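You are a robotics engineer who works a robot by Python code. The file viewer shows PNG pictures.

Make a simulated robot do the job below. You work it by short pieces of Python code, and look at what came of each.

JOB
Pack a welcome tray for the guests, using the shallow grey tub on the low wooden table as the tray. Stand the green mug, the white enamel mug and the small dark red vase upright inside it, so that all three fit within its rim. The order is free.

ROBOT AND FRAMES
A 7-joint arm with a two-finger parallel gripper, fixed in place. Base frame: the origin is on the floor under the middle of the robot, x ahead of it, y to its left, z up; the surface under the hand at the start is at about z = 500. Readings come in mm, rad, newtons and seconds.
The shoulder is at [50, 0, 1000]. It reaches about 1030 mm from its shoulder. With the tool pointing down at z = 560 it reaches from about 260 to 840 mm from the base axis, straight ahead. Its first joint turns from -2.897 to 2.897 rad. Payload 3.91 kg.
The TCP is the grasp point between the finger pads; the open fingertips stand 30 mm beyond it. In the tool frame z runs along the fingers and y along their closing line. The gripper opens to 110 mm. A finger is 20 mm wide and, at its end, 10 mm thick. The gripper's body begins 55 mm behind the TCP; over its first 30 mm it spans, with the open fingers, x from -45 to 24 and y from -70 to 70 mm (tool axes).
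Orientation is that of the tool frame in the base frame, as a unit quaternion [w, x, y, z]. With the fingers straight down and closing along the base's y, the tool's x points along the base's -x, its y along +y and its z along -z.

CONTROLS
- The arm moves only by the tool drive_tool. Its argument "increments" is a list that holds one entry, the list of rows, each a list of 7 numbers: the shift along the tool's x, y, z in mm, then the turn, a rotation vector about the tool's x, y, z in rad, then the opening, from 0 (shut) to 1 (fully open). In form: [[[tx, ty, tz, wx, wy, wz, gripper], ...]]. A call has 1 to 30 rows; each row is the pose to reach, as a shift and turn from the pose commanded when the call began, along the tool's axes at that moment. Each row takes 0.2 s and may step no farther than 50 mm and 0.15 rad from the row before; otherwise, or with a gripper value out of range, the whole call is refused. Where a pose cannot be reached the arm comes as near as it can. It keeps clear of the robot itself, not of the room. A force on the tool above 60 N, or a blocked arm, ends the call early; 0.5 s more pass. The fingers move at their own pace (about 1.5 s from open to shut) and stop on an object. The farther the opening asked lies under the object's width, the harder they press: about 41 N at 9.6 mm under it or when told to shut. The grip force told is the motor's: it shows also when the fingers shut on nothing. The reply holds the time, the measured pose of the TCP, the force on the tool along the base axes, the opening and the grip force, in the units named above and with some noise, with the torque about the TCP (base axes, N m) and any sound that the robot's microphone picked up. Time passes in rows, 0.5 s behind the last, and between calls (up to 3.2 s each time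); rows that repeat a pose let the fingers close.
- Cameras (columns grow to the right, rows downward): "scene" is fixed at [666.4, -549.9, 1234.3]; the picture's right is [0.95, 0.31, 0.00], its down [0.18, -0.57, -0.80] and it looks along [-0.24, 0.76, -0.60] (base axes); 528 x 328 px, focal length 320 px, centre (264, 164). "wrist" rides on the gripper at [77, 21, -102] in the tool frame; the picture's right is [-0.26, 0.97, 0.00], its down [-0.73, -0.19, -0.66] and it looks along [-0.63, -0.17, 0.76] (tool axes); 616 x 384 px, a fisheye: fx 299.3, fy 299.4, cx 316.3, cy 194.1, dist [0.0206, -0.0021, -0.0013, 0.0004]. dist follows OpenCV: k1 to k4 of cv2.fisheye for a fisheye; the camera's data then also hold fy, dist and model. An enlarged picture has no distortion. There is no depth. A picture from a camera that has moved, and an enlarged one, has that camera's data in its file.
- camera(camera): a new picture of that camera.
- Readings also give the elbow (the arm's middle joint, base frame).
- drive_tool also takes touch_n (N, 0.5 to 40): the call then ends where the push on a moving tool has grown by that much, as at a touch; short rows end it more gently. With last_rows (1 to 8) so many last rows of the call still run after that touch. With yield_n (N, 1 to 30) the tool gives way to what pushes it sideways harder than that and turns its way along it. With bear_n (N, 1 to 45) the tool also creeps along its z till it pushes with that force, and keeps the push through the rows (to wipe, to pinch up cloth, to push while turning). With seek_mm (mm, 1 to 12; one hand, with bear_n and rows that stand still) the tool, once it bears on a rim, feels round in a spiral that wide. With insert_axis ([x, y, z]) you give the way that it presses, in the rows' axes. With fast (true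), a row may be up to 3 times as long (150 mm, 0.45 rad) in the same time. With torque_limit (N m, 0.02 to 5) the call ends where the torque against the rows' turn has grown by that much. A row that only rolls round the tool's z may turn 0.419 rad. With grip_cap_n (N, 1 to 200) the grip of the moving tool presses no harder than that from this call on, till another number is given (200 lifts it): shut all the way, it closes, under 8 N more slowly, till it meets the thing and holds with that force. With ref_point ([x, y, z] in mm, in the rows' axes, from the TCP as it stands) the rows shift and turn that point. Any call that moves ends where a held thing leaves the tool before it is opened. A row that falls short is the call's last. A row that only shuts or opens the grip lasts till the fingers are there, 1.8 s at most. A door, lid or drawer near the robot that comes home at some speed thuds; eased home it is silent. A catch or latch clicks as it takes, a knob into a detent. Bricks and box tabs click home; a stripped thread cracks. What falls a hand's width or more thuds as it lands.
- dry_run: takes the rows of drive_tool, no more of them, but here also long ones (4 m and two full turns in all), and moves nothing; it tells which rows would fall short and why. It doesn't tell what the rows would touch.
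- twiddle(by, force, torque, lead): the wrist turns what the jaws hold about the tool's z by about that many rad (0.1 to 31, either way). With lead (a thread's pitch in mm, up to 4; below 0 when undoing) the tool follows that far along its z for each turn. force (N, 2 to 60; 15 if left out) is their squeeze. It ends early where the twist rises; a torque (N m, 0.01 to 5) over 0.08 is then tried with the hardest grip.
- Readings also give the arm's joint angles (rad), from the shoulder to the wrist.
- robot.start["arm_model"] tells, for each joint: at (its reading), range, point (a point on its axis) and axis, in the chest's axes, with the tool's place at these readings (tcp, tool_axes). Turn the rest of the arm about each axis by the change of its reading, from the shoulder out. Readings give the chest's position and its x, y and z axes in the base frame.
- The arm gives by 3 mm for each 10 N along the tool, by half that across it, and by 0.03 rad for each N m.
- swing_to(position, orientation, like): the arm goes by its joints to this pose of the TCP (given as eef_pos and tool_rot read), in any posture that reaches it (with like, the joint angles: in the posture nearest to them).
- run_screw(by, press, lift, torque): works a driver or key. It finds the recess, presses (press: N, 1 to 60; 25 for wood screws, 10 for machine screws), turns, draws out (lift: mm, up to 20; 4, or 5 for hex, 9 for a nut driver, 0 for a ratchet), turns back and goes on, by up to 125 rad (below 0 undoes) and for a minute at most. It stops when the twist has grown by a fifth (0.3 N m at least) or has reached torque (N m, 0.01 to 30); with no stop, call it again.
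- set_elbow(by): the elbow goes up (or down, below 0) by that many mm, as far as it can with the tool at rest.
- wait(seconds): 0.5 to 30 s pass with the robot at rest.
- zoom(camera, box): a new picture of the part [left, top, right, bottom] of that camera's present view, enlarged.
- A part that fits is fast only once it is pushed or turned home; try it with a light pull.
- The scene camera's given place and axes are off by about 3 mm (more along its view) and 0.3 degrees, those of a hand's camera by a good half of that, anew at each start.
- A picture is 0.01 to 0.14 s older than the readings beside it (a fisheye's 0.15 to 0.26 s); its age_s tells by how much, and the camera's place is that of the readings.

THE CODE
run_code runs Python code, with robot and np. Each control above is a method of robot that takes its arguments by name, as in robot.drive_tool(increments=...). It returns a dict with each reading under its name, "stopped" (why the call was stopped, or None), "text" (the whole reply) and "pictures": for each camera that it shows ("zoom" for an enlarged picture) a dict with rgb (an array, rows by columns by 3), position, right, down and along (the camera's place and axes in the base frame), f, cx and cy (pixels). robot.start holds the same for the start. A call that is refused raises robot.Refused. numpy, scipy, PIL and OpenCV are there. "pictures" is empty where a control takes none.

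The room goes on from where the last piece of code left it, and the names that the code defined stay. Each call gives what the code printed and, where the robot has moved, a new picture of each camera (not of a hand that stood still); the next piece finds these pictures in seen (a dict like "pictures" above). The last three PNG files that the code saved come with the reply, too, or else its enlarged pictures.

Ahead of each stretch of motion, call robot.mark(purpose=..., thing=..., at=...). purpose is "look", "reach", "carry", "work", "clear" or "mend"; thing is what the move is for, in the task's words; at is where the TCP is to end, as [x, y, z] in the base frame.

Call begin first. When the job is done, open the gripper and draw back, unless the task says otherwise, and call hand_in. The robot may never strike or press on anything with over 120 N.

Request:
begin()

```text
The code runs in /workdir/runs/start0.
t: 0.0
eef_pos: [258.8, 375.0, 947.8]
tool_rot: [0.0, 0.0, 1.0, 0.0]
contact_force: [0.4, -0.5, -0.3]
wrist_torque: [-0.01, -0.02, -0.01]
width: 109.8
finger_force: 0.0
joint angles: [-1.063, 0.183, 0.0, 2.162, 0.0, 0.796, 1.063]
elbow: [106.1, 100.4, 1407.7]
chest position: [0.3, -0.7, 999.0]
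chest axes: [[1.0, 0.0004, 0.0], [-0.0004, 1.0, -0.0001], [0.0, 0.0001, 1.0]]
at 0 s; pictures: scene, wrist
```

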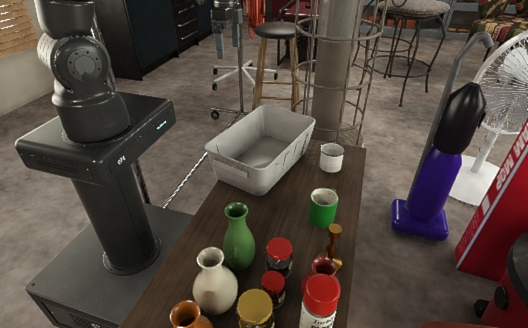

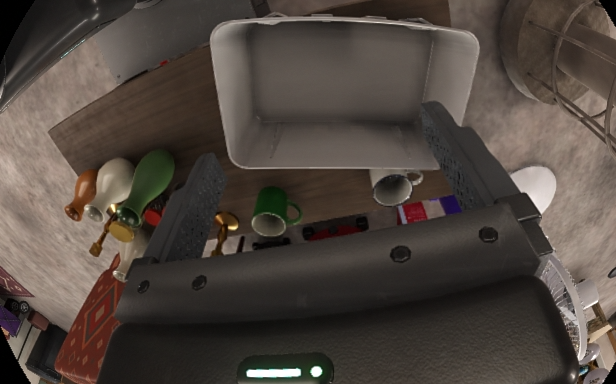

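```python
import json
from PIL import Image
print(robot.start.keys())
print(robot.start['arm_model'])
for k,p in robot.start['pictures'].items():
    print(k,{a:b for a,b in p.items() if a!='rgb'})
Z={}
def zoom(cam,box,name):
    r=robot.zoom(camera=cam,box=box); p=r['pictures']['zoom']; Z[name]=p
    Image.fromarray(p['rgb']).save(name+'.png')
    print(name,p['rgb'].shape,{a:b for a,b in p.items() if a!='rgb'})
    return p
zoom('scene',[190,90,370,210],'s1')
zoom('scene',[240,180,390,328],'s2')
zoom('scene',[150,180,380,328],'s3')
```

```text
dict_keys(['stopped', 'text', 't', 'eef_pos', 'tool_rot', 'contact_force', 'wrist_torque', 'width', 'finger_force', 'joint angles', 'elbow', 'chest position', 'chest axes', 'pictures', 'arm_model'])
{'at': [-1.06308, 0.18378, -0.00017, 2.16246, 0.0, 0.79535, 1.06238], 'range': [[-2.86234, 2.86234], [-1.46608, 2.05949], [-2.56563, 2.56563], [0.03491, 2.56563], [-2.86234, 2.86234], [-2.00713, 2.00713], [-3.00197, 3.00197]], 'point': [[50.0, -0.1, -179.8], [50.0, -0.1, 0.2], [61.2, 20.0, 124.1], [106.2, 101.0, 405.9], [164.1, 205.1, 344.6], [258.6, 374.8, 154.2], [258.6, 374.8, 84.2]], 'axis': [[0.0, 0.0001, -1.0], [-0.8739, 0.4861, 0.0], [0.0888, 0.1596, 0.9832], [-0.8738, 0.4863, 0.0], [0.3474, 0.624, -0.7], [-0.8738, 0.4863, 0.0], [0.0001, 0.0, -1.0]], 'slides': [False, False, False, False, False, False, False], 'tcp': [258.6, 374.8, -50.8], 'tool_axes': [[-1.0, -0.0004, -0.0001], [-0.0004, 1.0, 0.0], [0.0001, 0.0, -1.0]]}
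scene {'position': array([ 666.4, -549.9, 1234.3]), 'right': array([0.9522, 0.3055, 0.    ]), 'down': array([ 0.1827, -0.5692, -0.8016]), 'along': array([-0.2449,  0.7633, -0.5978]), 'f': 320.4, 'cx': 264.0, 'cy': 164.0, 'age_s': 0.045}
wrist {'position': array([ 182.6,  396.1, 1051.7]), 'right': array([ 0.2558,  0.9667, -0.001 ]), 'down': array([ 0.7296, -0.1923,  0.6563]), 'along': array([ 0.6344, -0.1686, -0.7545]), 'f': 299.3, 'cx': 316.3, 'cy': 194.1, 'fy': 299.4, 'dist': array([ 0.0206, -0.0021, -0.0013,  0.0004]), 'model': 'fisheye', 'age_s': 0.23}
s1 (328, 528, 3) {'position': array([ 666.4, -549.9, 1234.3]), 'right': array([0.9522, 0.3055, 0.    ]), 'down': array([ 0.1827, -0.5692, -0.8016]), 'along': array([-0.2449,  0.7633, -0.5978]), 'f': 875.8, 'cx': 220.3, 'cy': 202.3, 'age_s': 0.045}
s2 (328, 528, 3) {'position': array([ 666.4, -549.9, 1234.3]), 'right': array([0.9522, 0.3055, 0.    ]), 'down': array([ 0.1827, -0.5692, -0.8016]), 'along': array([-0.2449,  0.7633, -0.5978]), 'f': 710.1, 'cx': 151.0, 'cy': -35.5, 'age_s': 0.045}
s3 (328, 528, 3) {'position': array([ 666.4, -549.9, 1234.3]), 'right': array([0.9522, 0.3055, 0.    ]), 'down': array([ 0.1827, -0.5692, -0.8016]), 'along': array([-0.2449,  0.7633, -0.5978]), 'f': 710.1, 'cx': 261.8, 'cy': -35.5, 'age_s': 0.045}
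at 0 s; pictures: s1.png, s2.png, s3.png
```

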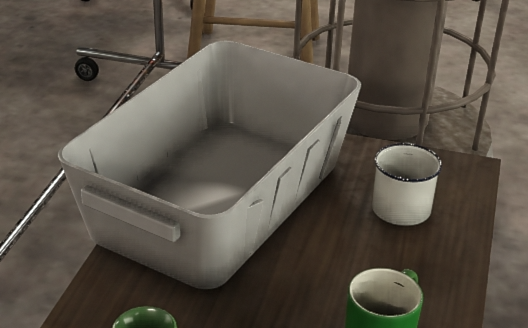

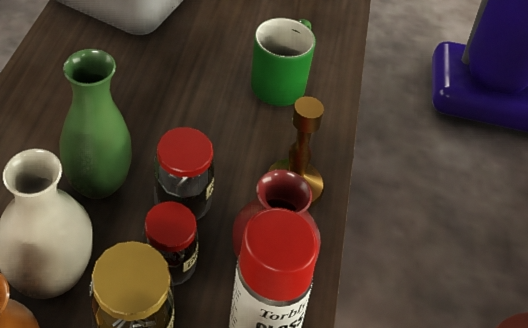

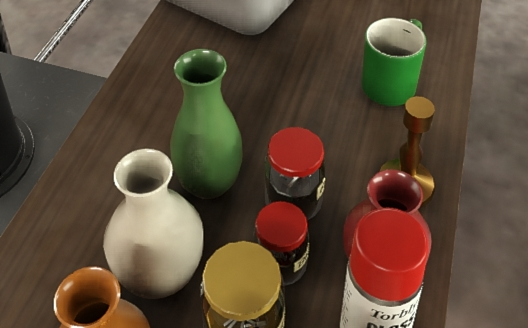

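```python
zoom('wrist',[200,0,490,180],'w1')
zoom('wrist',[230,150,440,260],'w2')
zoom('wrist',[50,140,260,290],'w3')
```

```text
w1 (616, 616, 3) {'position': array([ 182.6,  396.1, 1051.7]), 'right': array([ 0.2558,  0.9667, -0.001 ]), 'down': array([ 0.7296, -0.1923,  0.6563]), 'along': array([ 0.6344, -0.1686, -0.7545]), 'f': 493.3, 'cx': 235.0, 'cy': 532.3, 'age_s': 0.23}
w2 (616, 616, 3) {'position': array([ 182.6,  396.1, 1051.7]), 'right': array([ 0.2558,  0.9667, -0.001 ]), 'down': array([ 0.7296, -0.1923,  0.6563]), 'along': array([ 0.6344, -0.1686, -0.7545]), 'f': 827.1, 'cx': 248.5, 'cy': 274.9, 'age_s': 0.23}
w3 (616, 616, 3) {'position': array([ 182.6,  396.1, 1051.7]), 'right': array([ 0.2558,  0.9667, -0.001 ]), 'down': array([ 0.7296, -0.1923,  0.6563]), 'along': array([ 0.6344, -0.1686, -0.7545]), 'f': 573.5, 'cx': 725.0, 'cy': 248.4, 'age_s': 0.23}
at 0 s; pictures: w1.png, w2.png, w3.png
```

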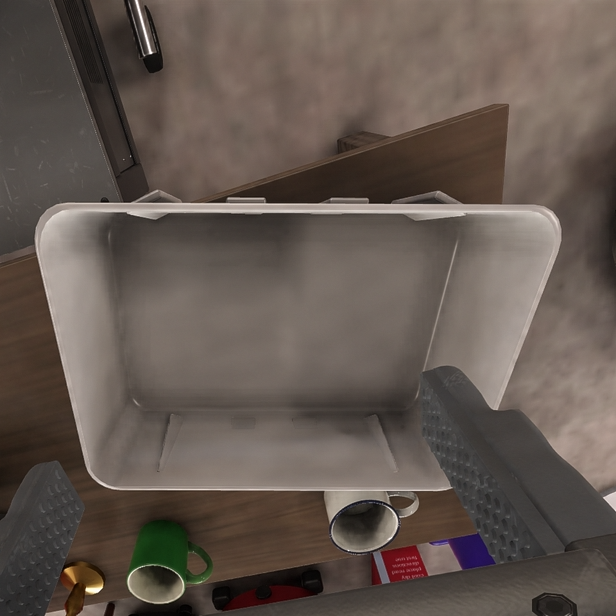

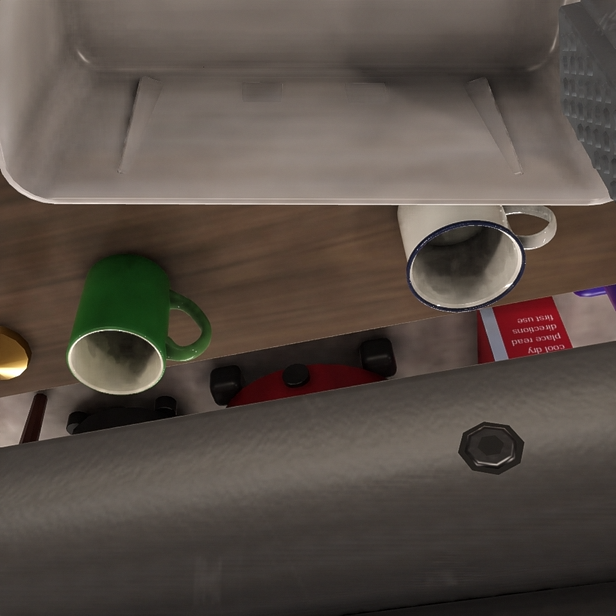

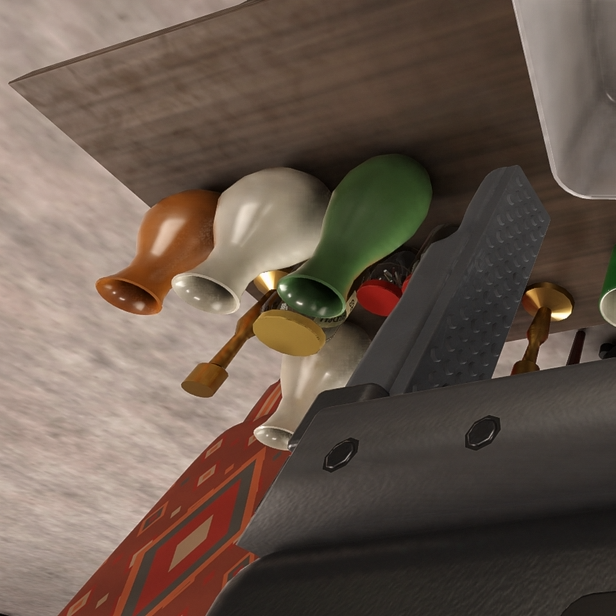

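```python
zoom('scene',[288,130,376,185],'s4')
zoom('scene',[280,180,368,235],'s5')
zoom('scene',[270,220,380,300],'s6')
```

```text
s4 (328, 528, 3) {'position': array([ 666.4, -549.9, 1234.3]), 'right': array([0.9522, 0.3055, 0.    ]), 'down': array([ 0.1827, -0.5692, -0.8016]), 'along': array([-0.2449,  0.7633, -0.5978]), 'f': 1910.8, 'cx': -141.5, 'cy': 202.8, 'age_s': 0.045}
s5 (328, 528, 3) {'position': array([ 666.4, -549.9, 1234.3]), 'right': array([0.9522, 0.3055, 0.    ]), 'down': array([ 0.1827, -0.5692, -0.8016]), 'along': array([-0.2449,  0.7633, -0.5978]), 'f': 1910.8, 'cx': -93.8, 'cy': -95.4, 'age_s': 0.045}
s6 (328, 528, 3) {'position': array([ 666.4, -549.9, 1234.3]), 'right': array([0.9522, 0.3055, 0.    ]), 'down': array([ 0.1827, -0.5692, -0.8016]), 'along': array([-0.2449,  0.7633, -0.5978]), 'f': 1313.7, 'cx': 13.9, 'cy': -229.6, 'age_s': 0.045}
at 0 s; pictures: s4.png, s5.png, s6.png
```

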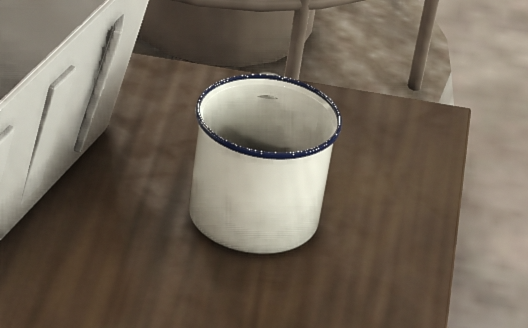

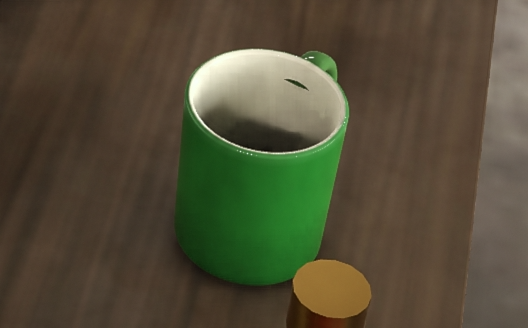

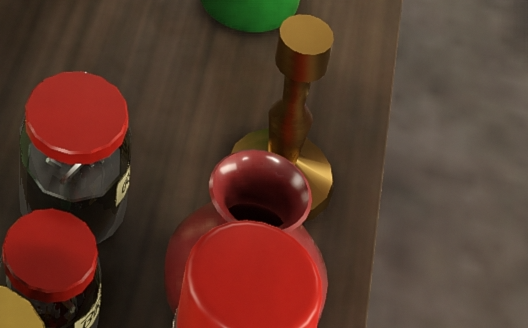

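```python
import cv2
from scipy.optimize import least_squares
from scipy.spatial.transform import Rotation as Rot
def ray(p,u,v):
    if p.get('model')=='fisheye':
        K=np.array([[p['f'],0,p['cx']],[0,p['fy'],p['cy']],[0,0,1]])
        x,y=cv2.fisheye.undistortPoints(np.array([[[u,v]]],float),K,np.array(p['dist']))[0,0]
    else:
        x=(u-p['cx'])/p['f'];y=(v-p['cy'])/p['f']
    d=x*np.array(p['right'])+y*np.array(p['down'])+np.array(p['along'])
    return np.array(p['position'],float),d/np.linalg.norm(d)
def proj(p,P):
    P=np.atleast_2d(P)-p['position']
    c=np.stack([P@p['right'],P@p['down'],P@p['along']],1)
    if p.get('model')=='fisheye':
        r=np.hypot(c[:,0],c[:,1]);th=np.arctan2(r,c[:,2]);k=p['dist']
        td=th*(1+k[0]*th**2+k[1]*th**4+k[2]*th**6+k[3]*th**8)
        return np.stack([p['cx']+p['f']*td*c[:,0]/r,p['cy']+p['fy']*td*c[:,1]/r],1)
    return np.stack([p['cx']+p['f']*c[:,0]/c[:,2],p['cy']+p['f']*c[:,1]/c[:,2]],1)
def onz(p,u,v,z):
    o,d=ray(p,u,v);return o+d*(z-o[2])/d[2]
def tri(*obs):
    A=np.zeros((3,3));b=np.zeros(3);R=[]
    for p,u,v in obs:
        o,d=ray(p,u,v);M=np.eye(3)-np.outer(d,d);A+=M;b+=M@o;R.append((o,M))
    X=np.linalg.solve(A,b)
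    return X.round(1),[round(float(np.linalg.norm(M@(X-o))),1) for o,M in R]
np.set_printoptions(suppress=True,precision=3)
print('white',tri((Z['s4'],268.5,116),(Z['w2'],465.5,266)))
print('green',tri((Z['s5'],267,101),(Z['w2'],116,361)))
print('green vase',tri((Z['s3'],200,67),(Z['w3'],311,298)))
print('white vase',tri((Z['s3'],143,172),(Z['w3'],206,293)))
print('orange vase',tri((Z['s3'],87,296),(Z['w3'],129,295)))
print('yellow lid',tri((Z['s3'],241,277),(Z['w3'],288,336)))
print('candle base',tri((Z['s6'],282,171),(Z['w3'],547,302)))
def circ(p,pts,z):
    P=np.array([onz(p,u,v,z) for u,v in pts])[:,:2]
    r=least_squares(lambda x:np.linalg.norm(P-x[:2],axis=1)-x[2],[*P.mean(0),30])
    return r.x.round(1),np.abs(r.fun).max().round(1)
```

```text
white (array([610.4, 449.2, 579.6]), [1.7, 1.7])
green (array([624.4, 167.5, 596.2]), [2.1, 2.1])
green vase (array([441.5, -55.1, 696.4]), [2.7, 2.7])
white vase (array([ 430.4, -179.3,  670.5]), [1.9, 1.9])
orange vase (array([ 429.4, -293.8,  646. ]), [1.5, 1.5])
yellow lid (array([ 544.3, -222.8,  619.7]), [2.7, 2.7])
candle base (array([671.4,  13.6, 507.3]), [0.8, 0.8])
at 0 s; pictures: none, as the robot has not moved
```

```python
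print('white', circ(Z['s4'],[(196,110),(341,121),(270,159),(262,73),(220,146),(325,148),(218,82),(320,90)],579.6), circ(Z['w2'],[(406,272),(525,257),(463,312),(470,220)],579.6))
print('green', circ(Z['s5'],[(184,95),(349,110),(270,156),(258,48)],596), circ(Z['w2'],[(66,357),(166,367),(121,395),(110,327)],596))
for z in (495,500,505):
    print(z,'white base',circ(Z['s4'],[(190,212),(204,236),(230,250),(260,254),(290,250),(312,238)],z),'green base',circ(Z['s5'],[(176,232),(190,262),(220,280),(250,286),(280,282)],z))
print('handle white',onz(Z['w2'],556,226,560),'green',onz(Z['w2'],211,335,560), onz(Z['w2'],196,352,582), onz(Z['s5'],320,56,582))
# table corner
print('table corner', onz(Z['s4'],470,109,500), onz(Z['w1'],508,104,500), onz(Z['w3'],9,82,500))
s_rim={'nearleft':(60,156),'farleft':(220,41),'farright':(358,80),'nearright':(210,215)}
w_rim={'nearleft':(44,213),'farleft':(553,213),'nearright':(94,480)}
for k in w_rim: print(k,tri((Z['s1'],*s_rim[k]),(Z['w1'],*w_rim[k])))
for z in (620,630,640,650):
    print(z)
    print(' s',[onz(Z['s1'],*q,z)[:2].round() for q in [(72,141),(200,50),(240,42),(345,72),(352,94),(232,207),(185,212),(72,170)]])
    print(' w',[onz(Z['w1'],*q,z)[:2].round() for q in [(70,204),(525,205),(558,250),(503,400),(440,490),(120,490),(84,465),(37,250)]])
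zoom('scene',[195,95,325,205],'s7')
zoom('wrist',[205,5,350,175],'w4')
zoom('wrist',[340,5,490,175],'w5')
```

```text
white (array([608.9, 447.7,  45.6]), np.float64(2.2)) (array([614.8, 449.5,  44.8]), np.float64(0.9))
green (array([622.4, 166. ,  39.6]), np.float64(0.5)) (array([628.8, 167.6,  39.9]), np.float64(0.1))
495 white base (array([608.6, 458.2,  40.3]), np.float64(0.7)) green base (array([620.9, 171.5,  35.3]), np.float64(0.3))
500 white base (array([609. , 451.4,  40. ]), np.float64(0.7)) green base (array([621.3, 166.6,  35.1]), np.float64(0.3))
505 white base (array([609.4, 444.6,  39.8]), np.float64(0.7)) green base (array([621.6, 161.7,  34.8]), np.float64(0.3))
handle white [607.82  521.349 560.   ] green [652.769 238.591 560.   ] [647.501 228.15  582.   ] [642.513 223.768 582.   ]
table corner [733.272 619.048 500.   ] [241.939 618.195 500.   ] [ 243.02  -375.437  500.   ]
nearleft (array([204. , 247.4, 634.1]), [1.1, 1.1])
farleft (array([297.2, 599. , 638.4]), [0.1, 0.1])
nearright (array([421.5, 183.6, 641. ]), [2.4, 2.4])
620
 s [array([191., 302.]), array([266., 596.]), array([317., 641.]), array([491., 594.]), array([513., 534.]), array([431., 230.]), array([382., 204.]), array([220., 242.])]
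 w [array([206., 264.]), array([292., 587.]), array([329., 615.]), array([450., 585.]), array([543., 529.]), array([455., 195.]), array([416., 172.]), array([226., 225.])]
630
 s [array([199., 288.]), array([273., 577.]), array([322., 621.]), array([494., 576.]), array([516., 516.]), array([434., 217.]), array([386., 192.]), array([227., 229.])]
 w [array([205., 267.]), array([289., 583.]), array([326., 610.]), array([444., 581.]), array([535., 526.]), array([449., 200.]), array([411., 177.]), array([225., 229.])]
640
 s [array([207., 274.]), array([279., 559.]), array([328., 602.]), array([497., 557.]), array([518., 498.]), array([438., 205.]), array([391., 180.]), array([235., 216.])]
 w [array([204., 270.]), array([287., 578.]), array([323., 605.]), array([438., 577.]), array([527., 523.]), array([443., 204.]), array([405., 182.]), array([224., 233.])]
650
 s [array([215., 261.]), array([286., 540.]), array([334., 583.]), array([500., 539.]), array([521., 481.]), array([442., 192.]), array([396., 167.]), array([242., 203.])]
 w [array([204., 273.]), array([284., 574.]), array([319., 600.]), array([432., 572.]), array([518., 520.]), array([436., 209.]), array([400., 187.]), array([223., 237.])]
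s7 (328, 528, 3) {'position': array([ 666.4, -549.9, 1234.3]), 'right': array([0.952, 0.305, 0.   ]), 'down': array([ 0.183, -0.569, -0.802]), 'along': array([-0.245,  0.763, -0.598]), 'f': 955.4, 'cx': 275.9, 'cy': 205.7, 'age_s': 0.045}
w4 (616, 616, 3) {'position': array([ 182.6,  396.1, 1051.7]), 'right': array([ 0.256,  0.967, -0.001]), 'down': array([ 0.73 , -0.192,  0.656]), 'along': array([ 0.634, -0.169, -0.754]), 'f': 879.9, 'cx': 448.7, 'cy': 672.4, 'age_s': 0.23}
w5 (616, 616, 3) {'position': array([ 182.6,  396.1, 1051.7]), 'right': array([ 0.256,  0.967, -0.001]), 'down': array([ 0.73 , -0.192,  0.656]), 'along': array([ 0.634, -0.169, -0.754]), 'f': 801.6, 'cx': -30.6, 'cy': 667.0, 'age_s': 0.23}
at 0 s; pictures: s7.png, w4.png, w5.png
```

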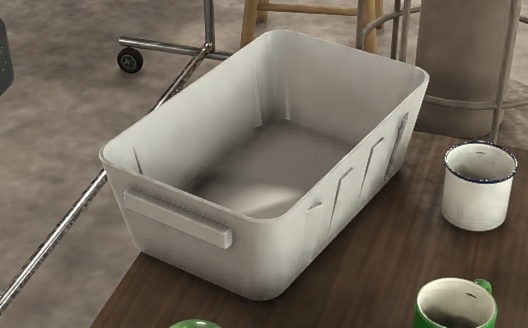

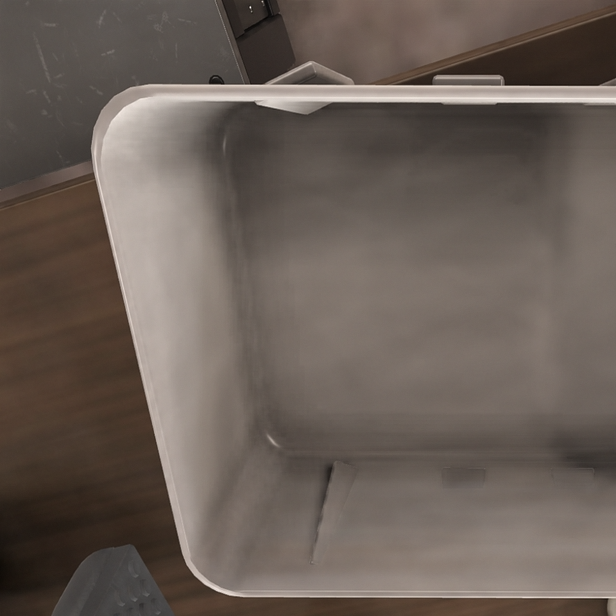

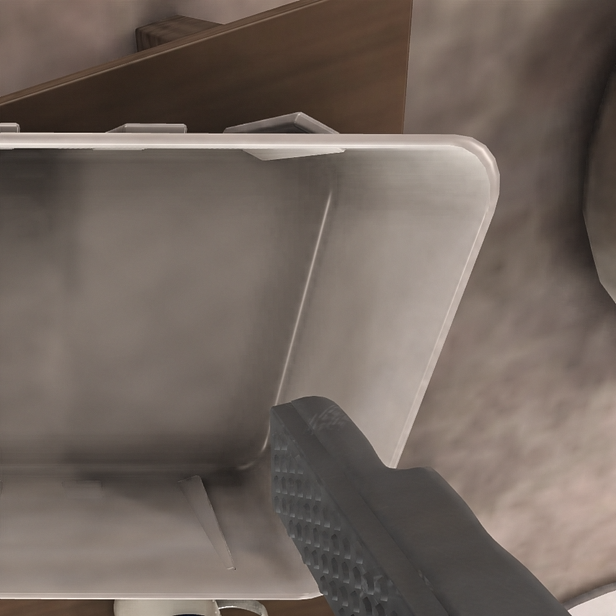

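```python
ang=np.radians(15)
A=np.array([np.sin(ang),np.cos(ang),0]);B=np.array([np.cos(ang),-np.sin(ang),0]);C=np.array([364,393,0.])
def ab(P): return np.array([(P-C)@A,(P-C)@B]).round(1)
print('floor',[ab(onz(Z['w1'],*q,505)) for q in [(108,225),(460,222),(418,400),(133,402),(280,410)]])
print('floor scene',ab(onz(Z['s7'],288,119,505)),[ab(onz(Z['s7'],*q,500)) for q in [(140,252),(240,296),(285,290),(398,170)]])
print('rim',[ab(onz(Z['w1'],*q,637)) for q in [(70,204),(525,205),(558,250),(503,400),(440,490),(120,490),(84,465),(37,250)]])
print('rim s',[ab(onz(Z['s1'],*q,637)) for q in [(72,141),(200,50),(240,42),(345,72),(352,94),(232,207),(185,212),(72,170)]])
for z in (610,625,640,655,670):
    print(z,'vase rim',circ(Z['s6'],[(209,185),(311,197),(258,150),(225,160),(296,166),(222,214)],z),'candle',circ(Z['s6'],[(279,33),(333,36),(305,15),(307,55)],z))
for z in (700,720,740,760):
    print(z,'can',circ(Z['s2'],[(246,240),(316,242),(281,209),(281,270)],z))
print('jars',onz(Z['s2'],185,150,610),onz(Z['s2'],171,223,590))
```

```text
floor [array([-165.2,  -88. ]), array([169.3, -91.6]), array([174.2,  90. ]), array([-165.5,   93.8]), array([ 10.8, 103.5])]
floor scene [176.4 -92.9] [array([-172.2,  -84.4]), array([-171.8,   61.8]), array([-135.3,   99.5]), array([152.7,  98.1])]
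rim [array([-160.7, -121.9]), array([ 160.6, -122.4]), array([196. , -94.4]), array([198.2,  25.5]), array([169. , 125.8]), array([-162.7,  127.1]), array([-194. ,   96.5]), array([-191.5,  -93.1])]
rim s [array([-151.7, -124.5]), array([ 143.1, -128.3]), array([197.8, -92.1]), array([198.2,  83.6]), array([146.7, 119.6]), array([-159.5,  118.4]), array([-196. ,   78.9]), array([-201. ,  -82.4])]
610 vase rim (array([660.9, -83.6,  27.8]), np.float64(0.8)) candle (array([669.3,  39.6,  16.7]), np.float64(0.0))
625 vase rim (array([661.1, -94.8,  27.1]), np.float64(0.8)) candle (array([669.3,  25.4,  16.3]), np.float64(0.0))
640 vase rim (array([ 661.2, -106. ,   26.4]), np.float64(0.8)) candle (array([669.2,  11.3,  15.9]), np.float64(0.0))
655 vase rim (array([ 661.3, -117.3,   25.8]), np.float64(0.7)) candle (array([669.1,  -2.9,  15.5]), np.float64(0.0))
670 vase rim (array([ 661.5, -128.5,   25.1]), np.float64(0.7)) candle (array([669.1, -17.1,  15.1]), np.float64(0.0))
700 can (array([ 666. , -196.7,   28.5]), np.float64(0.4))
720 can (array([ 666. , -209.9,   27.5]), np.float64(0.4))
740 can (array([ 666.1, -223.1,   26.4]), np.float64(0.4))
760 can (array([ 666.1, -236.3,   25.3]), np.float64(0.4))
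jars [549.165 -63.242 610.   ] [ 556.624 -140.918  590.   ]
at 0 s; pictures: none, as the robot has not moved
```

```python
def Rz_tool(yaw_deg):
    y=np.radians(yaw_deg); x=np.array([np.cos(y),np.sin(y),0]); z=np.array([0,0,-1.])
    return Rot.from_matrix(np.stack([x,np.cross(z,x),z],1))
def q2R(q): return Rot.from_quat([q[1],q[2],q[3],q[0]])
cmd={'p':np.array(robot.start['eef_pos'],float),'R':q2R(robot.start['tool_rot']),'g':1.0}
def rows_of(poses):
    return [[*map(float,cmd['R'].inv().apply(np.array(p)-cmd['p'])),*map(float,(cmd['R'].inv()*R).as_rotvec()),float(g)] for p,R,g in poses]
def plan(way,R1=None,g1=None,step=38,rstep=0.12,blend=60,rot=(0,1),grip=(0,1),nmin=3):
    W=[cmd['p']]+[np.array(w,float) for w in way]
    pts=[W[0]]
    for i in range(1,len(W)-1):
        a,b,c=W[i-1],W[i],W[i+1];la=np.linalg.norm(b-a);lc=np.linalg.norm(c-b)
        bl=blend[i-1] if hasattr(blend,'__len__') else blend
        p0=b+(a-b)/la*min(bl,la*(0.9 if i==1 else .5));p2=b+(c-b)/lc*min(bl,lc*(0.9 if i==len(W)-2 else .5))
        pts+=[(1-t)**2*p0+2*t*(1-t)*b+t*t*p2 for t in np.linspace(0,1,20)]
    pts.append(W[-1]);pts=np.array(pts)
    s=np.r_[0,np.cumsum(np.linalg.norm(np.diff(pts,axis=0),axis=1))];L=s[-1]
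    R0=cmd['R'];R1=R1 if R1 is not None else R0;rv=(R0.inv()*R1).as_rotvec()
    g0=cmd['g'];g1=g0 if g1 is None else g1
    for n in range(nmin,60):
        k=np.arange(n)+.5;v=np.minimum(1,np.minimum(k,n-k)/2.5);u=np.cumsum(v)/v.sum()
        ur=np.clip((u-rot[0])/(rot[1]-rot[0]),0,1)
        if np.diff(np.r_[0,u]).max()*L<=step and np.diff(np.r_[0,ur]).max()*np.linalg.norm(rv)<=rstep:break
    ug=np.clip((u-grip[0])/(grip[1]-grip[0]),0,1)
    return [(np.array([np.interp(a*L,s,pts[:,j]) for j in range(3)]),R0*Rot.from_rotvec(rv*b),g0+(g1-g0)*c) for a,b,c in zip(u,ur,ug)]
def go(poses,**kw):
    r=robot.drive_tool(increments=[rows_of(poses)],**kw)
    if r['stopped']:
        cmd.update(p=np.array(r['eef_pos'],float),R=q2R(r['tool_rot']),g=poses[-1][2])
    else: cmd.update(p=np.array(poses[-1][0]),R=poses[-1][1],g=poses[-1][2])
    print(r['text']);return r
def dry(poses):
    print(len(poses),robot.dry_run(increments=[rows_of(poses)])['text'])
P=plan([[611,449,770],[611,449,665]],Rz_tool(95),blend=90,rot=(0,.9))
dry(P)
```

```text
17 every row is in reach
at 0 s; pictures: scene, wrist
```

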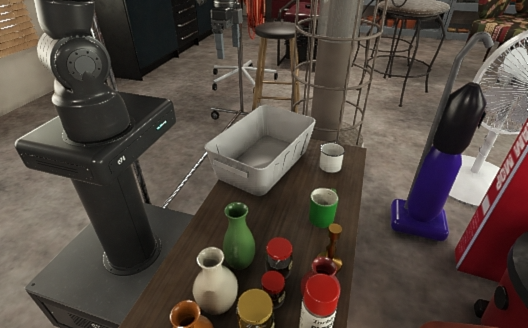

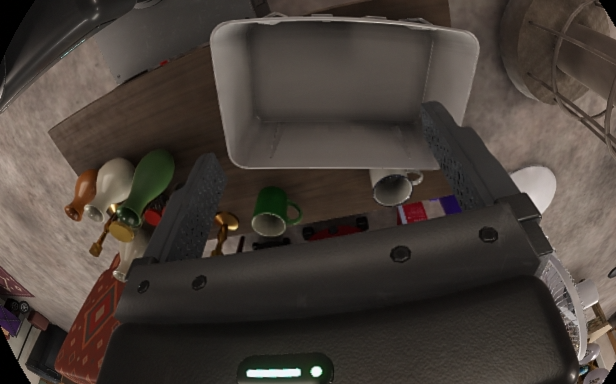

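```python
robot.mark(purpose='reach',thing='white enamel mug',at=[611,449,665])
r=go(P)
```

```text
t: 3.9
eef_pos: [609.9, 448.8, 667.6]
tool_rot: [-0.002, 0.676, 0.737, -0.001]
contact_force: [-0.5, -0.1, -0.1]
wrist_torque: [0.01, -0.02, 0.01]
width: 109.8
finger_force: 0.0
joint angles: [-0.827, 1.203, -0.284, 1.161, 0.368, 0.829, 1.953]
elbow: [333.7, 291.1, 1118.8]
joints allow a turn about the tool's z of: [1.222, -5.585]
chest position: [0.4, -0.7, 999.0]
chest axes: [[1.0, 0.0004, -0.0001], [-0.0004, 1.0, -0.0001], [0.0001, 0.0001, 1.0]]
at 4 s; pictures: scene, wrist
```

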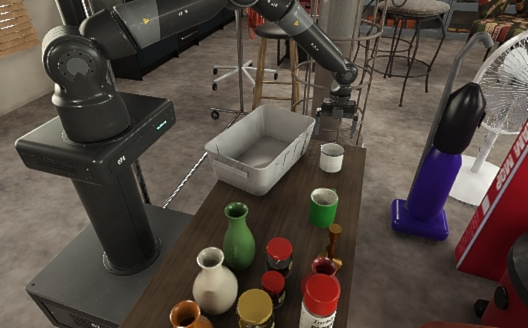

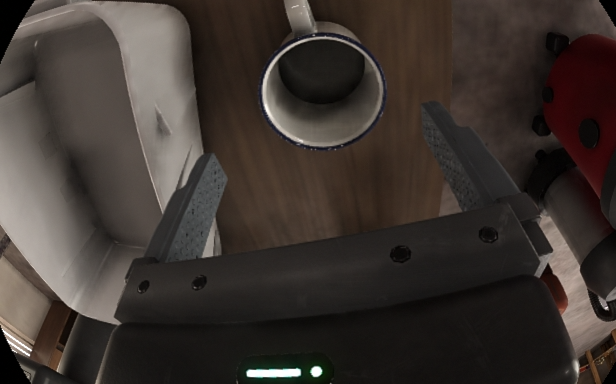

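```python
W1=seen['wrist']
print(W1['position'])
zoom('wrist',[240,0,410,170],'w6')
zoom('scene',[290,60,390,180],'s8')
for z in (575,580,585): print(z,circ(W1,[(258,95),(387,92),(322,151),(320,33)],z))
```

```text
[625.5 528.3 769.7]
w6 (616, 616, 3) {'position': array([625.5, 528.3, 769.7]), 'right': array([ 0.985, -0.174, -0.003]), 'down': array([-0.13 , -0.745,  0.654]), 'along': array([-0.116, -0.644, -0.756]), 'f': 882.7, 'cx': 275.1, 'cy': 687.2, 'age_s': 0.249}
s8 (328, 528, 3) {'position': array([ 666.4, -549.9, 1234.3]), 'right': array([0.952, 0.305, 0.   ]), 'down': array([ 0.183, -0.569, -0.802]), 'along': array([-0.245,  0.763, -0.598]), 'f': 875.8, 'cx': 56.3, 'cy': 284.3, 'age_s': 0.03}
575 (array([615.3, 449.1,  44.8]), np.float64(0.1))
580 (array([615.6, 451.2,  43.7]), np.float64(0.1))
585 (array([615.8, 453.2,  42.5]), np.float64(0.1))
at 4 s; pictures: w6.png, s8.png
```

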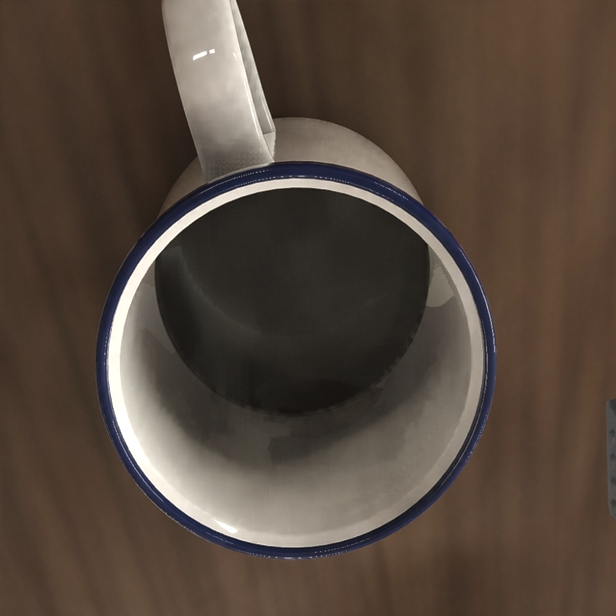

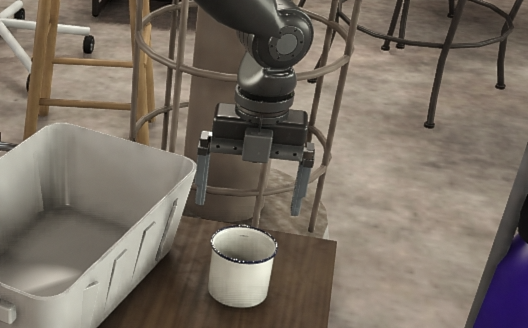

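```python
pos=np.array(r['eef_pos']);R=q2R(r['tool_rot'])
for z in (576,578,580): print(z,circ(Z['w6'],[(96,365),(496,357),(295,559),(297,161)],z))
print(onz(Z['w6'],197,5,572),onz(Z['w6'],236,160,568))
p=zoom('wrist',[170,70,470,230],'w7')
im=p['rgb'].copy()
for sy in (-55,55):
    for sx in (-10,0,10):
        for sz in (30,0):
            u=proj(p,pos+R.apply([sx,sy,sz]))[0];cv2.circle(im,tuple(int(round(a)) for a in u),2,(255,0,0),-1)
Image.fromarray(im).resize((1232,1232)).save('w7.png')
```

```text
576 (array([615.6, 449.7,  44.6]), np.float64(0.2))
578 (array([615.7, 450.6,  44.1]), np.float64(0.2))
580 (array([615.8, 451.4,  43.7]), np.float64(0.2))
[609.339 520.114 572.   ] [611.003 494.746 568.   ]
w7 (616, 616, 3) {'position': array([625.5, 528.3, 769.7]), 'right': array([ 0.985, -0.174, -0.003]), 'down': array([-0.13 , -0.745,  0.654]), 'along': array([-0.116, -0.644, -0.756]), 'f': 531.1, 'cx': 298.8, 'cy': 400.9, 'age_s': 0.249}
at 4 s; pictures: w7.png
```

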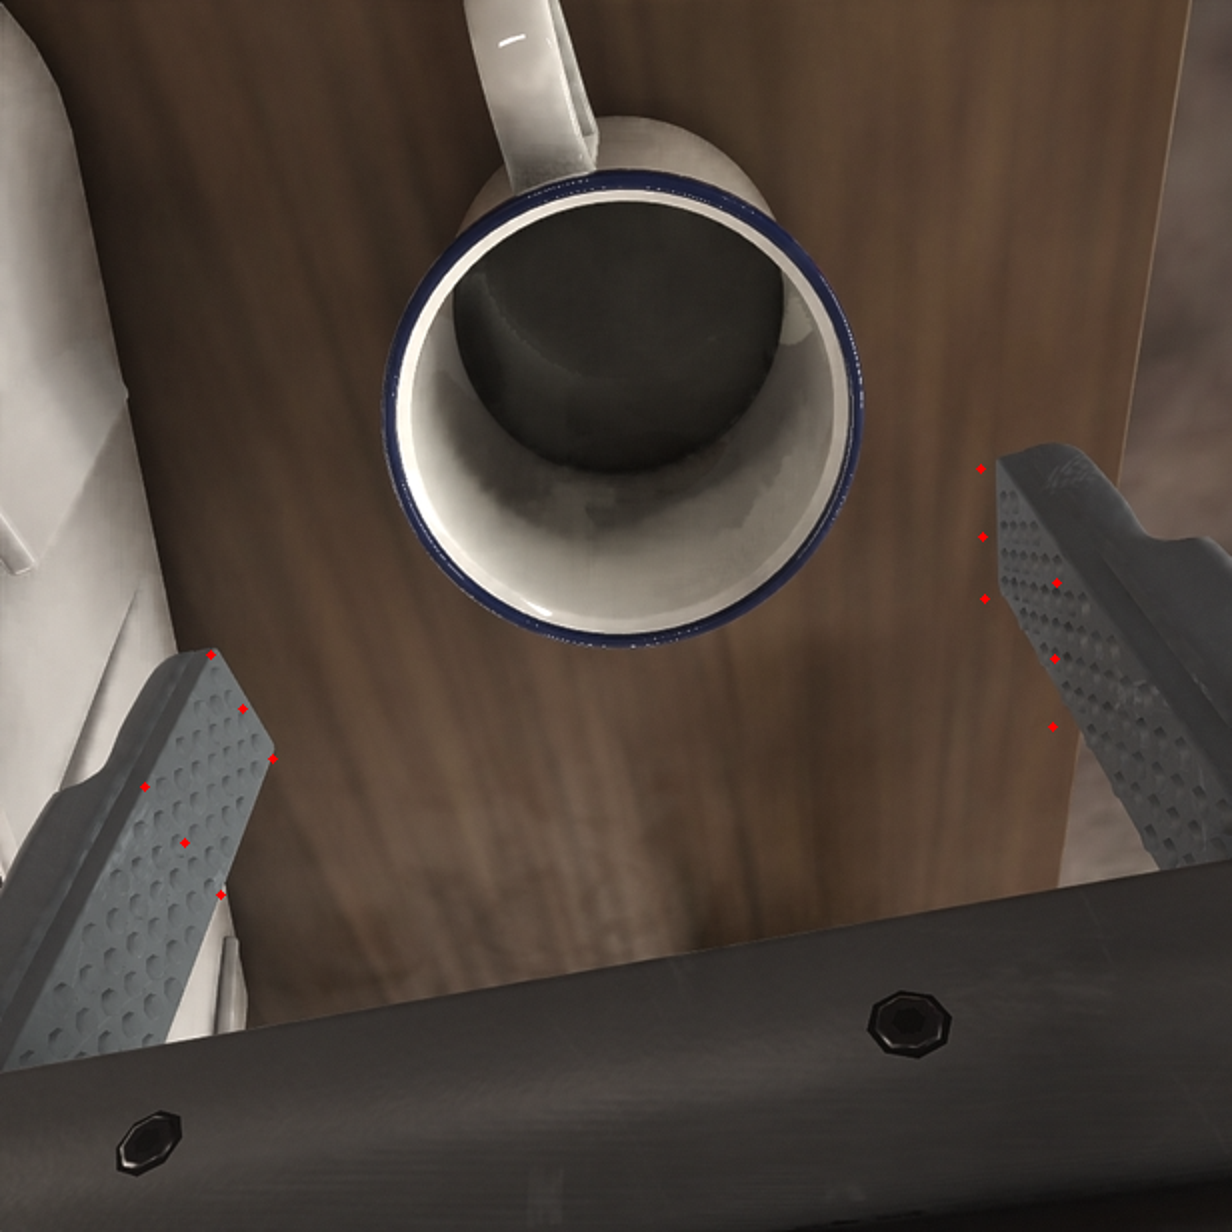

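```python
robot.mark(purpose='reach',thing='white enamel mug',at=[615,450,560])
P=plan([[615,450.5,560]],step=28)
P+=[(P[-1][0],P[-1][1],0.0)]
r=go(P,grip_cap_n=30)
```

```text
t: 7.5
eef_pos: [614.3, 451.0, 560.5]
tool_rot: [-0.002, 0.676, 0.737, -0.001]
contact_force: [-0.2, -0.4, 0.0]
wrist_torque: [0.0, 0.0, 0.0]
width: 85.4
finger_force: 26.2
joint angles: [-0.801, 1.417, -0.265, 0.993, 0.384, 0.777, 1.963]
elbow: [352.9, 294.5, 1027.3]
joints allow a turn about the tool's z of: [1.222, -5.585]
chest position: [0.4, -0.7, 999.0]
chest axes: [[1.0, 0.0004, -0.0001], [-0.0004, 1.0, -0.0001], [0.0001, 0.0001, 1.0]]
at 7 s; pictures: scene, wrist
```

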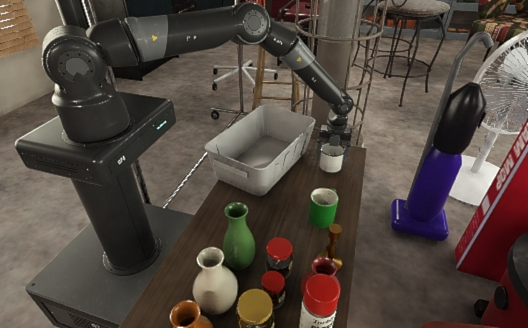

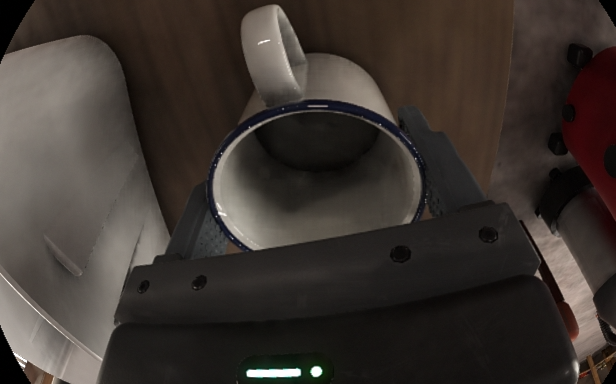

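```python
T1=C+100*A+3*B;print(T1)
robot.mark(purpose='carry',thing='white enamel mug',at=[float(T1[0]),float(T1[1]),565])
P=plan([[615,450.5,750],[T1[0],T1[1],750],[T1[0],T1[1],590]],Rz_tool(135),step=32,blend=65,rot=(.22,.75))
dry(P)
r=go(P)
```

```text
[392.78  488.816   0.   ]
19 every row is in reach
t: 11.6
eef_pos: [392.0, 489.9, 590.3]
tool_rot: [-0.003, 0.383, 0.924, 0.0]
contact_force: [-0.3, 0.8, -1.3]
wrist_torque: [0.03, -0.01, 0.01]
width: 85.4
finger_force: 26.2
joint angles: [-1.035, 1.131, -0.106, 1.59, 0.237, 0.435, 1.56]
elbow: [255.0, 340.0, 1141.8]
joints allow a turn about the tool's z of: [2.094, -5.585]
chest position: [0.4, -0.7, 999.0]
chest axes: [[1.0, 0.0004, -0.0001], [-0.0004, 1.0, -0.0001], [0.0001, 0.0001, 1.0]]
at 12 s; pictures: scene, wrist
```

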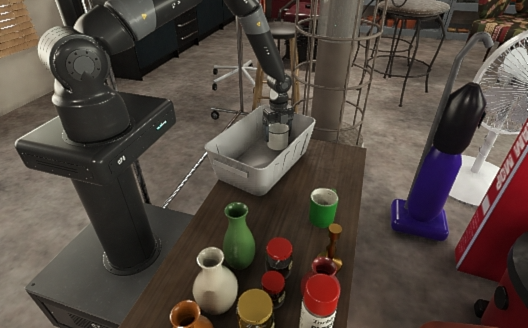

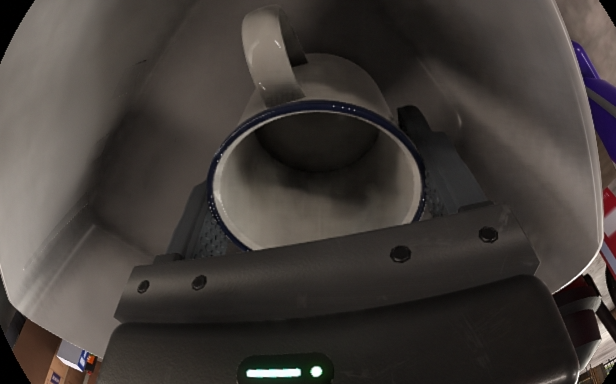

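```python
P=[(np.array([T1[0],T1[1],z]),cmd['R'],0.0) for z in (585,580,575,571,568,566,564,562,560.5,559,557.5)]
r=go(P,touch_n=4)
zoom('scene',[225,75,335,175],'s9');
```

```text
t: 14.0
eef_pos: [393.7, 489.8, 566.3]
tool_rot: [-0.003, 0.383, 0.924, 0.0]
contact_force: [0.2, 1.2, -1.1]
wrist_torque: [-0.01, 0.01, -0.02]
width: 85.3
finger_force: 26.6
joint angles: [-1.031, 1.183, -0.101, 1.555, 0.243, 0.415, 1.559]
elbow: [264.4, 345.6, 1122.3]
joints allow a turn about the tool's z of: [2.094, -5.585]
chest position: [0.4, -0.7, 999.0]
chest axes: [[1.0, 0.0004, -0.0001], [-0.0004, 1.0, -0.0001], [0.0001, 0.0001, 1.0]]
stopped in row 9: the force on the tool changed by as much as was asked; the commanded pose now lies on the row's line, as far along as the tool got
s9 (328, 528, 3) {'position': array([ 666.4, -549.9, 1234.3]), 'right': array([0.952, 0.305, 0.   ]), 'down': array([ 0.183, -0.569, -0.802]), 'along': array([-0.245,  0.763, -0.598]), 'f': 1051.0, 'cx': 211.5, 'cy': 291.9, 'age_s': 0.039}
at 14 s; pictures: scene, wrist, s9.png
```

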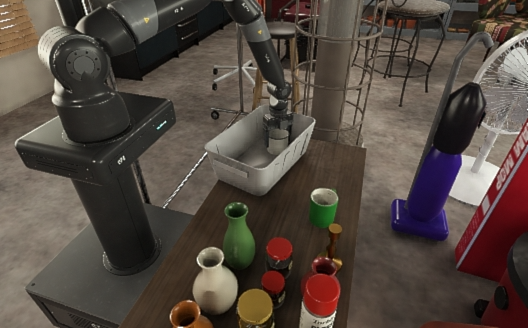

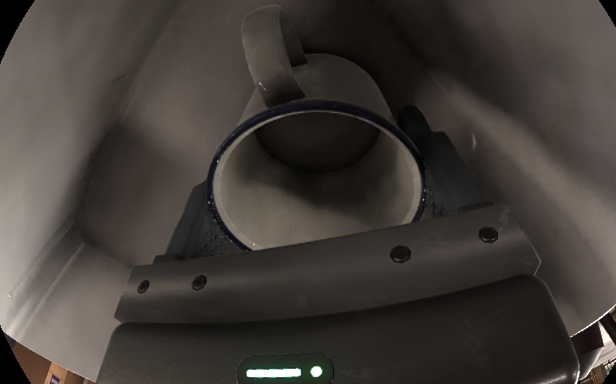

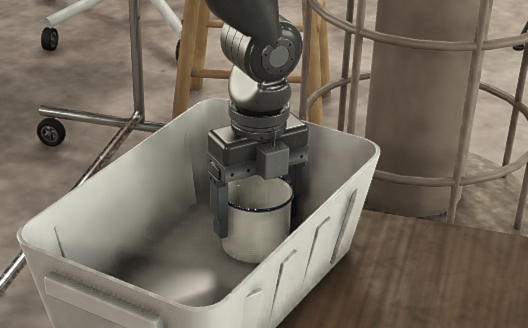

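```python
cmd.update(p=np.array([T1[0],T1[1],566.3]),R=Rz_tool(135))
robot.mark(purpose='clear',thing='white enamel mug',at=[float(T1[0]),float(T1[1]),640])
p0=np.array([T1[0],T1[1],565.5])
P=[(p0,cmd['R'],0.0),(p0,cmd['R'],0.96)]+[(p0+[0,0,d],cmd['R'],0.96) for d in (6,22,46,74.5)]
r=go(P)
if not r['stopped']:
    robot.mark(purpose='reach',thing='green mug',at=[627,168,675])
    P=plan([[T1[0],T1[1],730],[627,168,730],[627,168,675]],Rz_tool(71),g1=1.0,blend=55,rot=(.12,.92),grip=(.1,.2))
    dry(P)
    r=go(P)
```

```text
t: 16.1
eef_pos: [392.1, 487.7, 640.6]
tool_rot: [-0.003, 0.383, 0.924, 0.0]
contact_force: [-0.3, -0.3, -0.3]
wrist_torque: [0.0, 0.02, 0.01]
width: 105.0
finger_force: 0.1
joint angles: [-1.049, 1.031, -0.124, 1.646, 0.239, 0.482, 1.56]
elbow: [243.6, 328.7, 1182.3]
joints allow a turn about the tool's z of: [2.094, -5.585]
chest position: [0.3, -0.7, 999.0]
chest axes: [[1.0, 0.0004, -0.0001], [-0.0004, 1.0, -0.0001], [0.0001, 0.0001, 1.0]]
16 every row is in reach
t: 19.5
eef_pos: [627.0, 166.4, 672.9]
tool_rot: [0.0, 0.813, 0.582, -0.001]
contact_force: [-0.7, -0.1, 1.4]
wrist_torque: [-0.01, -0.01, 0.0]
width: 110.3
finger_force: 0.0
joint angles: [-0.531, 1.004, -0.344, 1.655, 0.541, 0.583, 1.775]
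elbow: [380.0, 176.1, 1193.4]
joints allow a turn about the tool's z of: [1.571, -5.934]
chest position: [0.4, -0.7, 999.0]
chest axes: [[1.0, 0.0004, -0.0001], [-0.0004, 1.0, -0.0001], [0.0001, 0.0001, 1.0]]
at 20 s; pictures: scene, wrist
```

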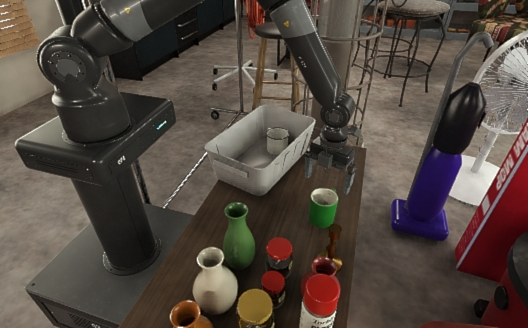

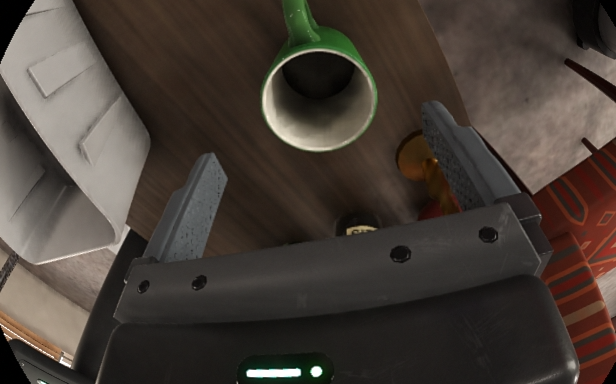

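```python
W2=seen['wrist']
for z in (592,596,600): print(z,circ(W2,[(261,98),(378,97),(319,152),(319,47)],z))
zoom('wrist',[240,0,410,170],'w8')
zoom('wrist',[320,110,480,250],'w9');
```

```text
592 (array([627.5, 165.5,  38.8]), np.float64(0.3))
596 (array([628.5, 167. ,  37.9]), np.float64(0.3))
600 (array([629.4, 168.5,  37.1]), np.float64(0.3))
w8 (616, 616, 3) {'position': array([671.3, 234.3, 776.2]), 'right': array([ 0.831, -0.556, -0.002]), 'down': array([-0.418, -0.626,  0.658]), 'along': array([-0.367, -0.546, -0.753]), 'f': 882.7, 'cx': 275.1, 'cy': 687.2, 'age_s': 0.234}
w9 (616, 616, 3) {'position': array([671.3, 234.3, 776.2]), 'right': array([ 0.831, -0.556, -0.002]), 'down': array([-0.418, -0.626,  0.658]), 'along': array([-0.367, -0.546, -0.753]), 'f': 1010.1, 'cx': -12.8, 'cy': 363.6, 'age_s': 0.234}
at 20 s; pictures: w8.png, w9.png
```

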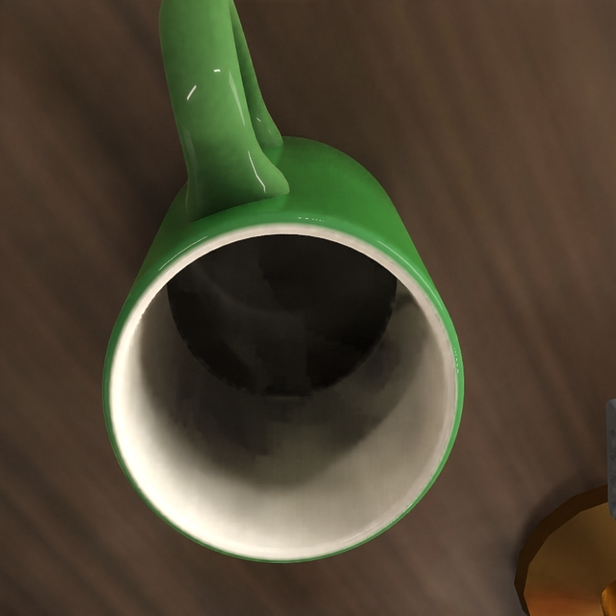

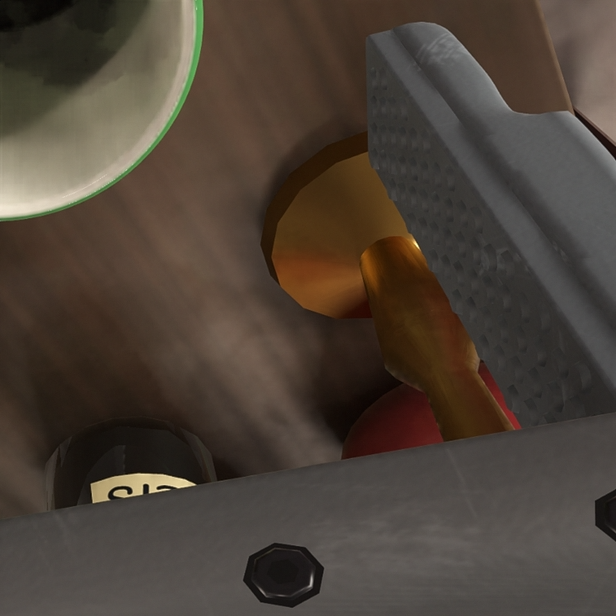

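```python
robot.mark(purpose='reach',thing='green mug',at=[627,167.5,570])
P=plan([[627.3,167.5,570]],step=28)
P+=[(P[-1][0],P[-1][1],0.0)]
r=go(P,grip_cap_n=30)
```

```text
t: 23.8
eef_pos: [627.5, 167.6, 571.2]
tool_rot: [-0.002, 0.813, 0.582, -0.002]
contact_force: [-0.7, -1.0, 4.3]
wrist_torque: [0.09, 0.15, 0.01]
width: 77.9
finger_force: 24.7
joint angles: [-0.48, 1.203, -0.276, 1.548, 0.588, 0.482, 1.744]
elbow: [415.6, 176.7, 1117.2]
joints allow a turn about the tool's z of: [1.571, -5.934]
chest position: [0.3, -0.8, 999.0]
chest axes: [[1.0, 0.0004, 0.0], [-0.0004, 1.0, 0.0], [0.0, 0.0, 1.0]]
at 24 s; pictures: scene, wrist
```

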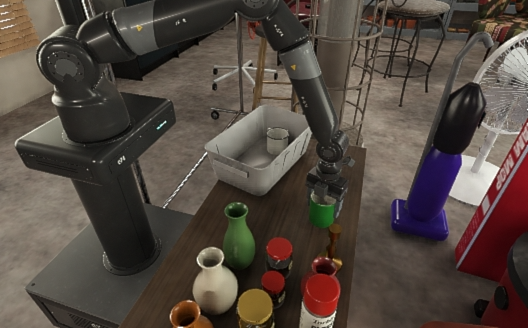

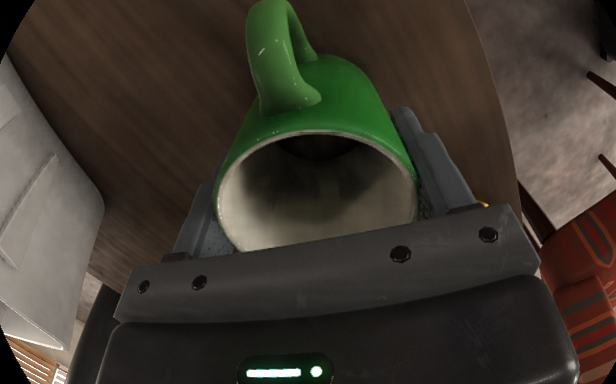

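```python
T2=C-2*A+36*B;print(T2)
robot.mark(purpose='carry',thing='green mug',at=[float(T2[0]),float(T2[1]),575])
P=plan([[627.3,167.5,760],[T2[0],T2[1],760],[T2[0],T2[1],598]],Rz_tool(135),step=32,blend=65,rot=(.17,.78))
dry(P)
r=go(P)
```

```text
[398.256 381.751   0.   ]
22 every row is in reach
t: 28.6
eef_pos: [398.7, 380.7, 598.3]
tool_rot: [0.001, 0.383, 0.924, 0.001]
contact_force: [0.8, 0.3, -3.2]
wrist_torque: [-0.03, -0.03, 0.01]
width: 77.9
finger_force: 24.2
joint angles: [-0.894, 1.035, -0.075, 1.864, 0.262, 0.251, 1.388]
elbow: [287.5, 293.8, 1182.3]
joints allow a turn about the tool's z of: [2.443, -5.585]
chest position: [0.4, -0.7, 999.0]
chest axes: [[1.0, 0.0004, -0.0001], [-0.0004, 1.0, -0.0001], [0.0001, 0.0001, 1.0]]
at 29 s; pictures: scene, wrist
```

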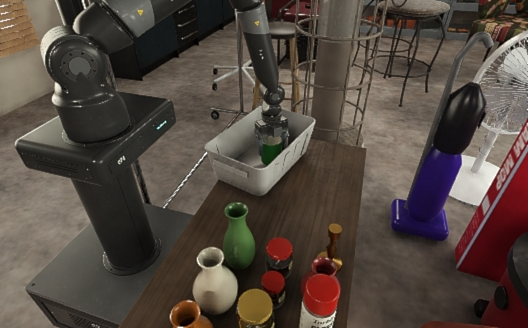

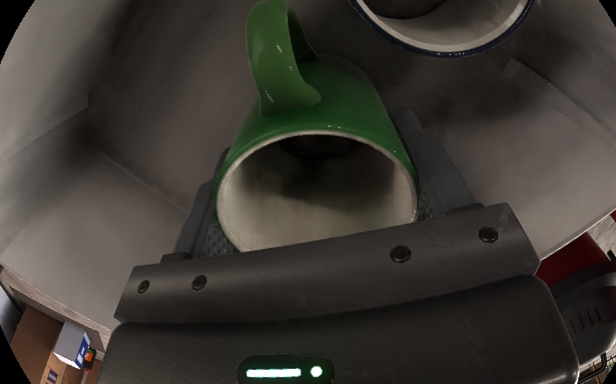

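```python
P=[(np.array([T2[0],T2[1],z]),cmd['R'],0.0) for z in (593,588,583.5,580,577.5,575.5,574,572.5,571,569.5,568)]
r=go(P,touch_n=4)
zoom('scene',[285,235,375,328],'s10');
```

```text
t: 30.7
eef_pos: [398.2, 381.2, 574.9]
tool_rot: [0.0, 0.383, 0.924, 0.001]
contact_force: [0.3, 0.6, -2.3]
wrist_torque: [-0.07, 0.03, 0.02]
width: 77.9
finger_force: 24.1
joint angles: [-0.888, 1.084, -0.068, 1.838, 0.267, 0.229, 1.382]
elbow: [299.5, 302.6, 1162.8]
joints allow a turn about the tool's z of: [2.443, -5.585]
chest position: [0.4, -0.7, 999.0]
chest axes: [[1.0, 0.0004, -0.0001], [-0.0004, 1.0, -0.0001], [0.0001, 0.0001, 1.0]]
stopped in row 8: the force on the tool changed by as much as was asked; the commanded pose now lies on the row's line, as far along as the tool got
s10 (328, 528, 3) {'position': array([ 666.4, -549.9, 1234.3]), 'right': array([0.952, 0.305, 0.   ]), 'down': array([ 0.183, -0.569, -0.802]), 'along': array([-0.245,  0.763, -0.598]), 'f': 1130.1, 'cx': 31.2, 'cy': -250.4, 'age_s': 0.026}
at 31 s; pictures: scene, wrist, s10.png
```

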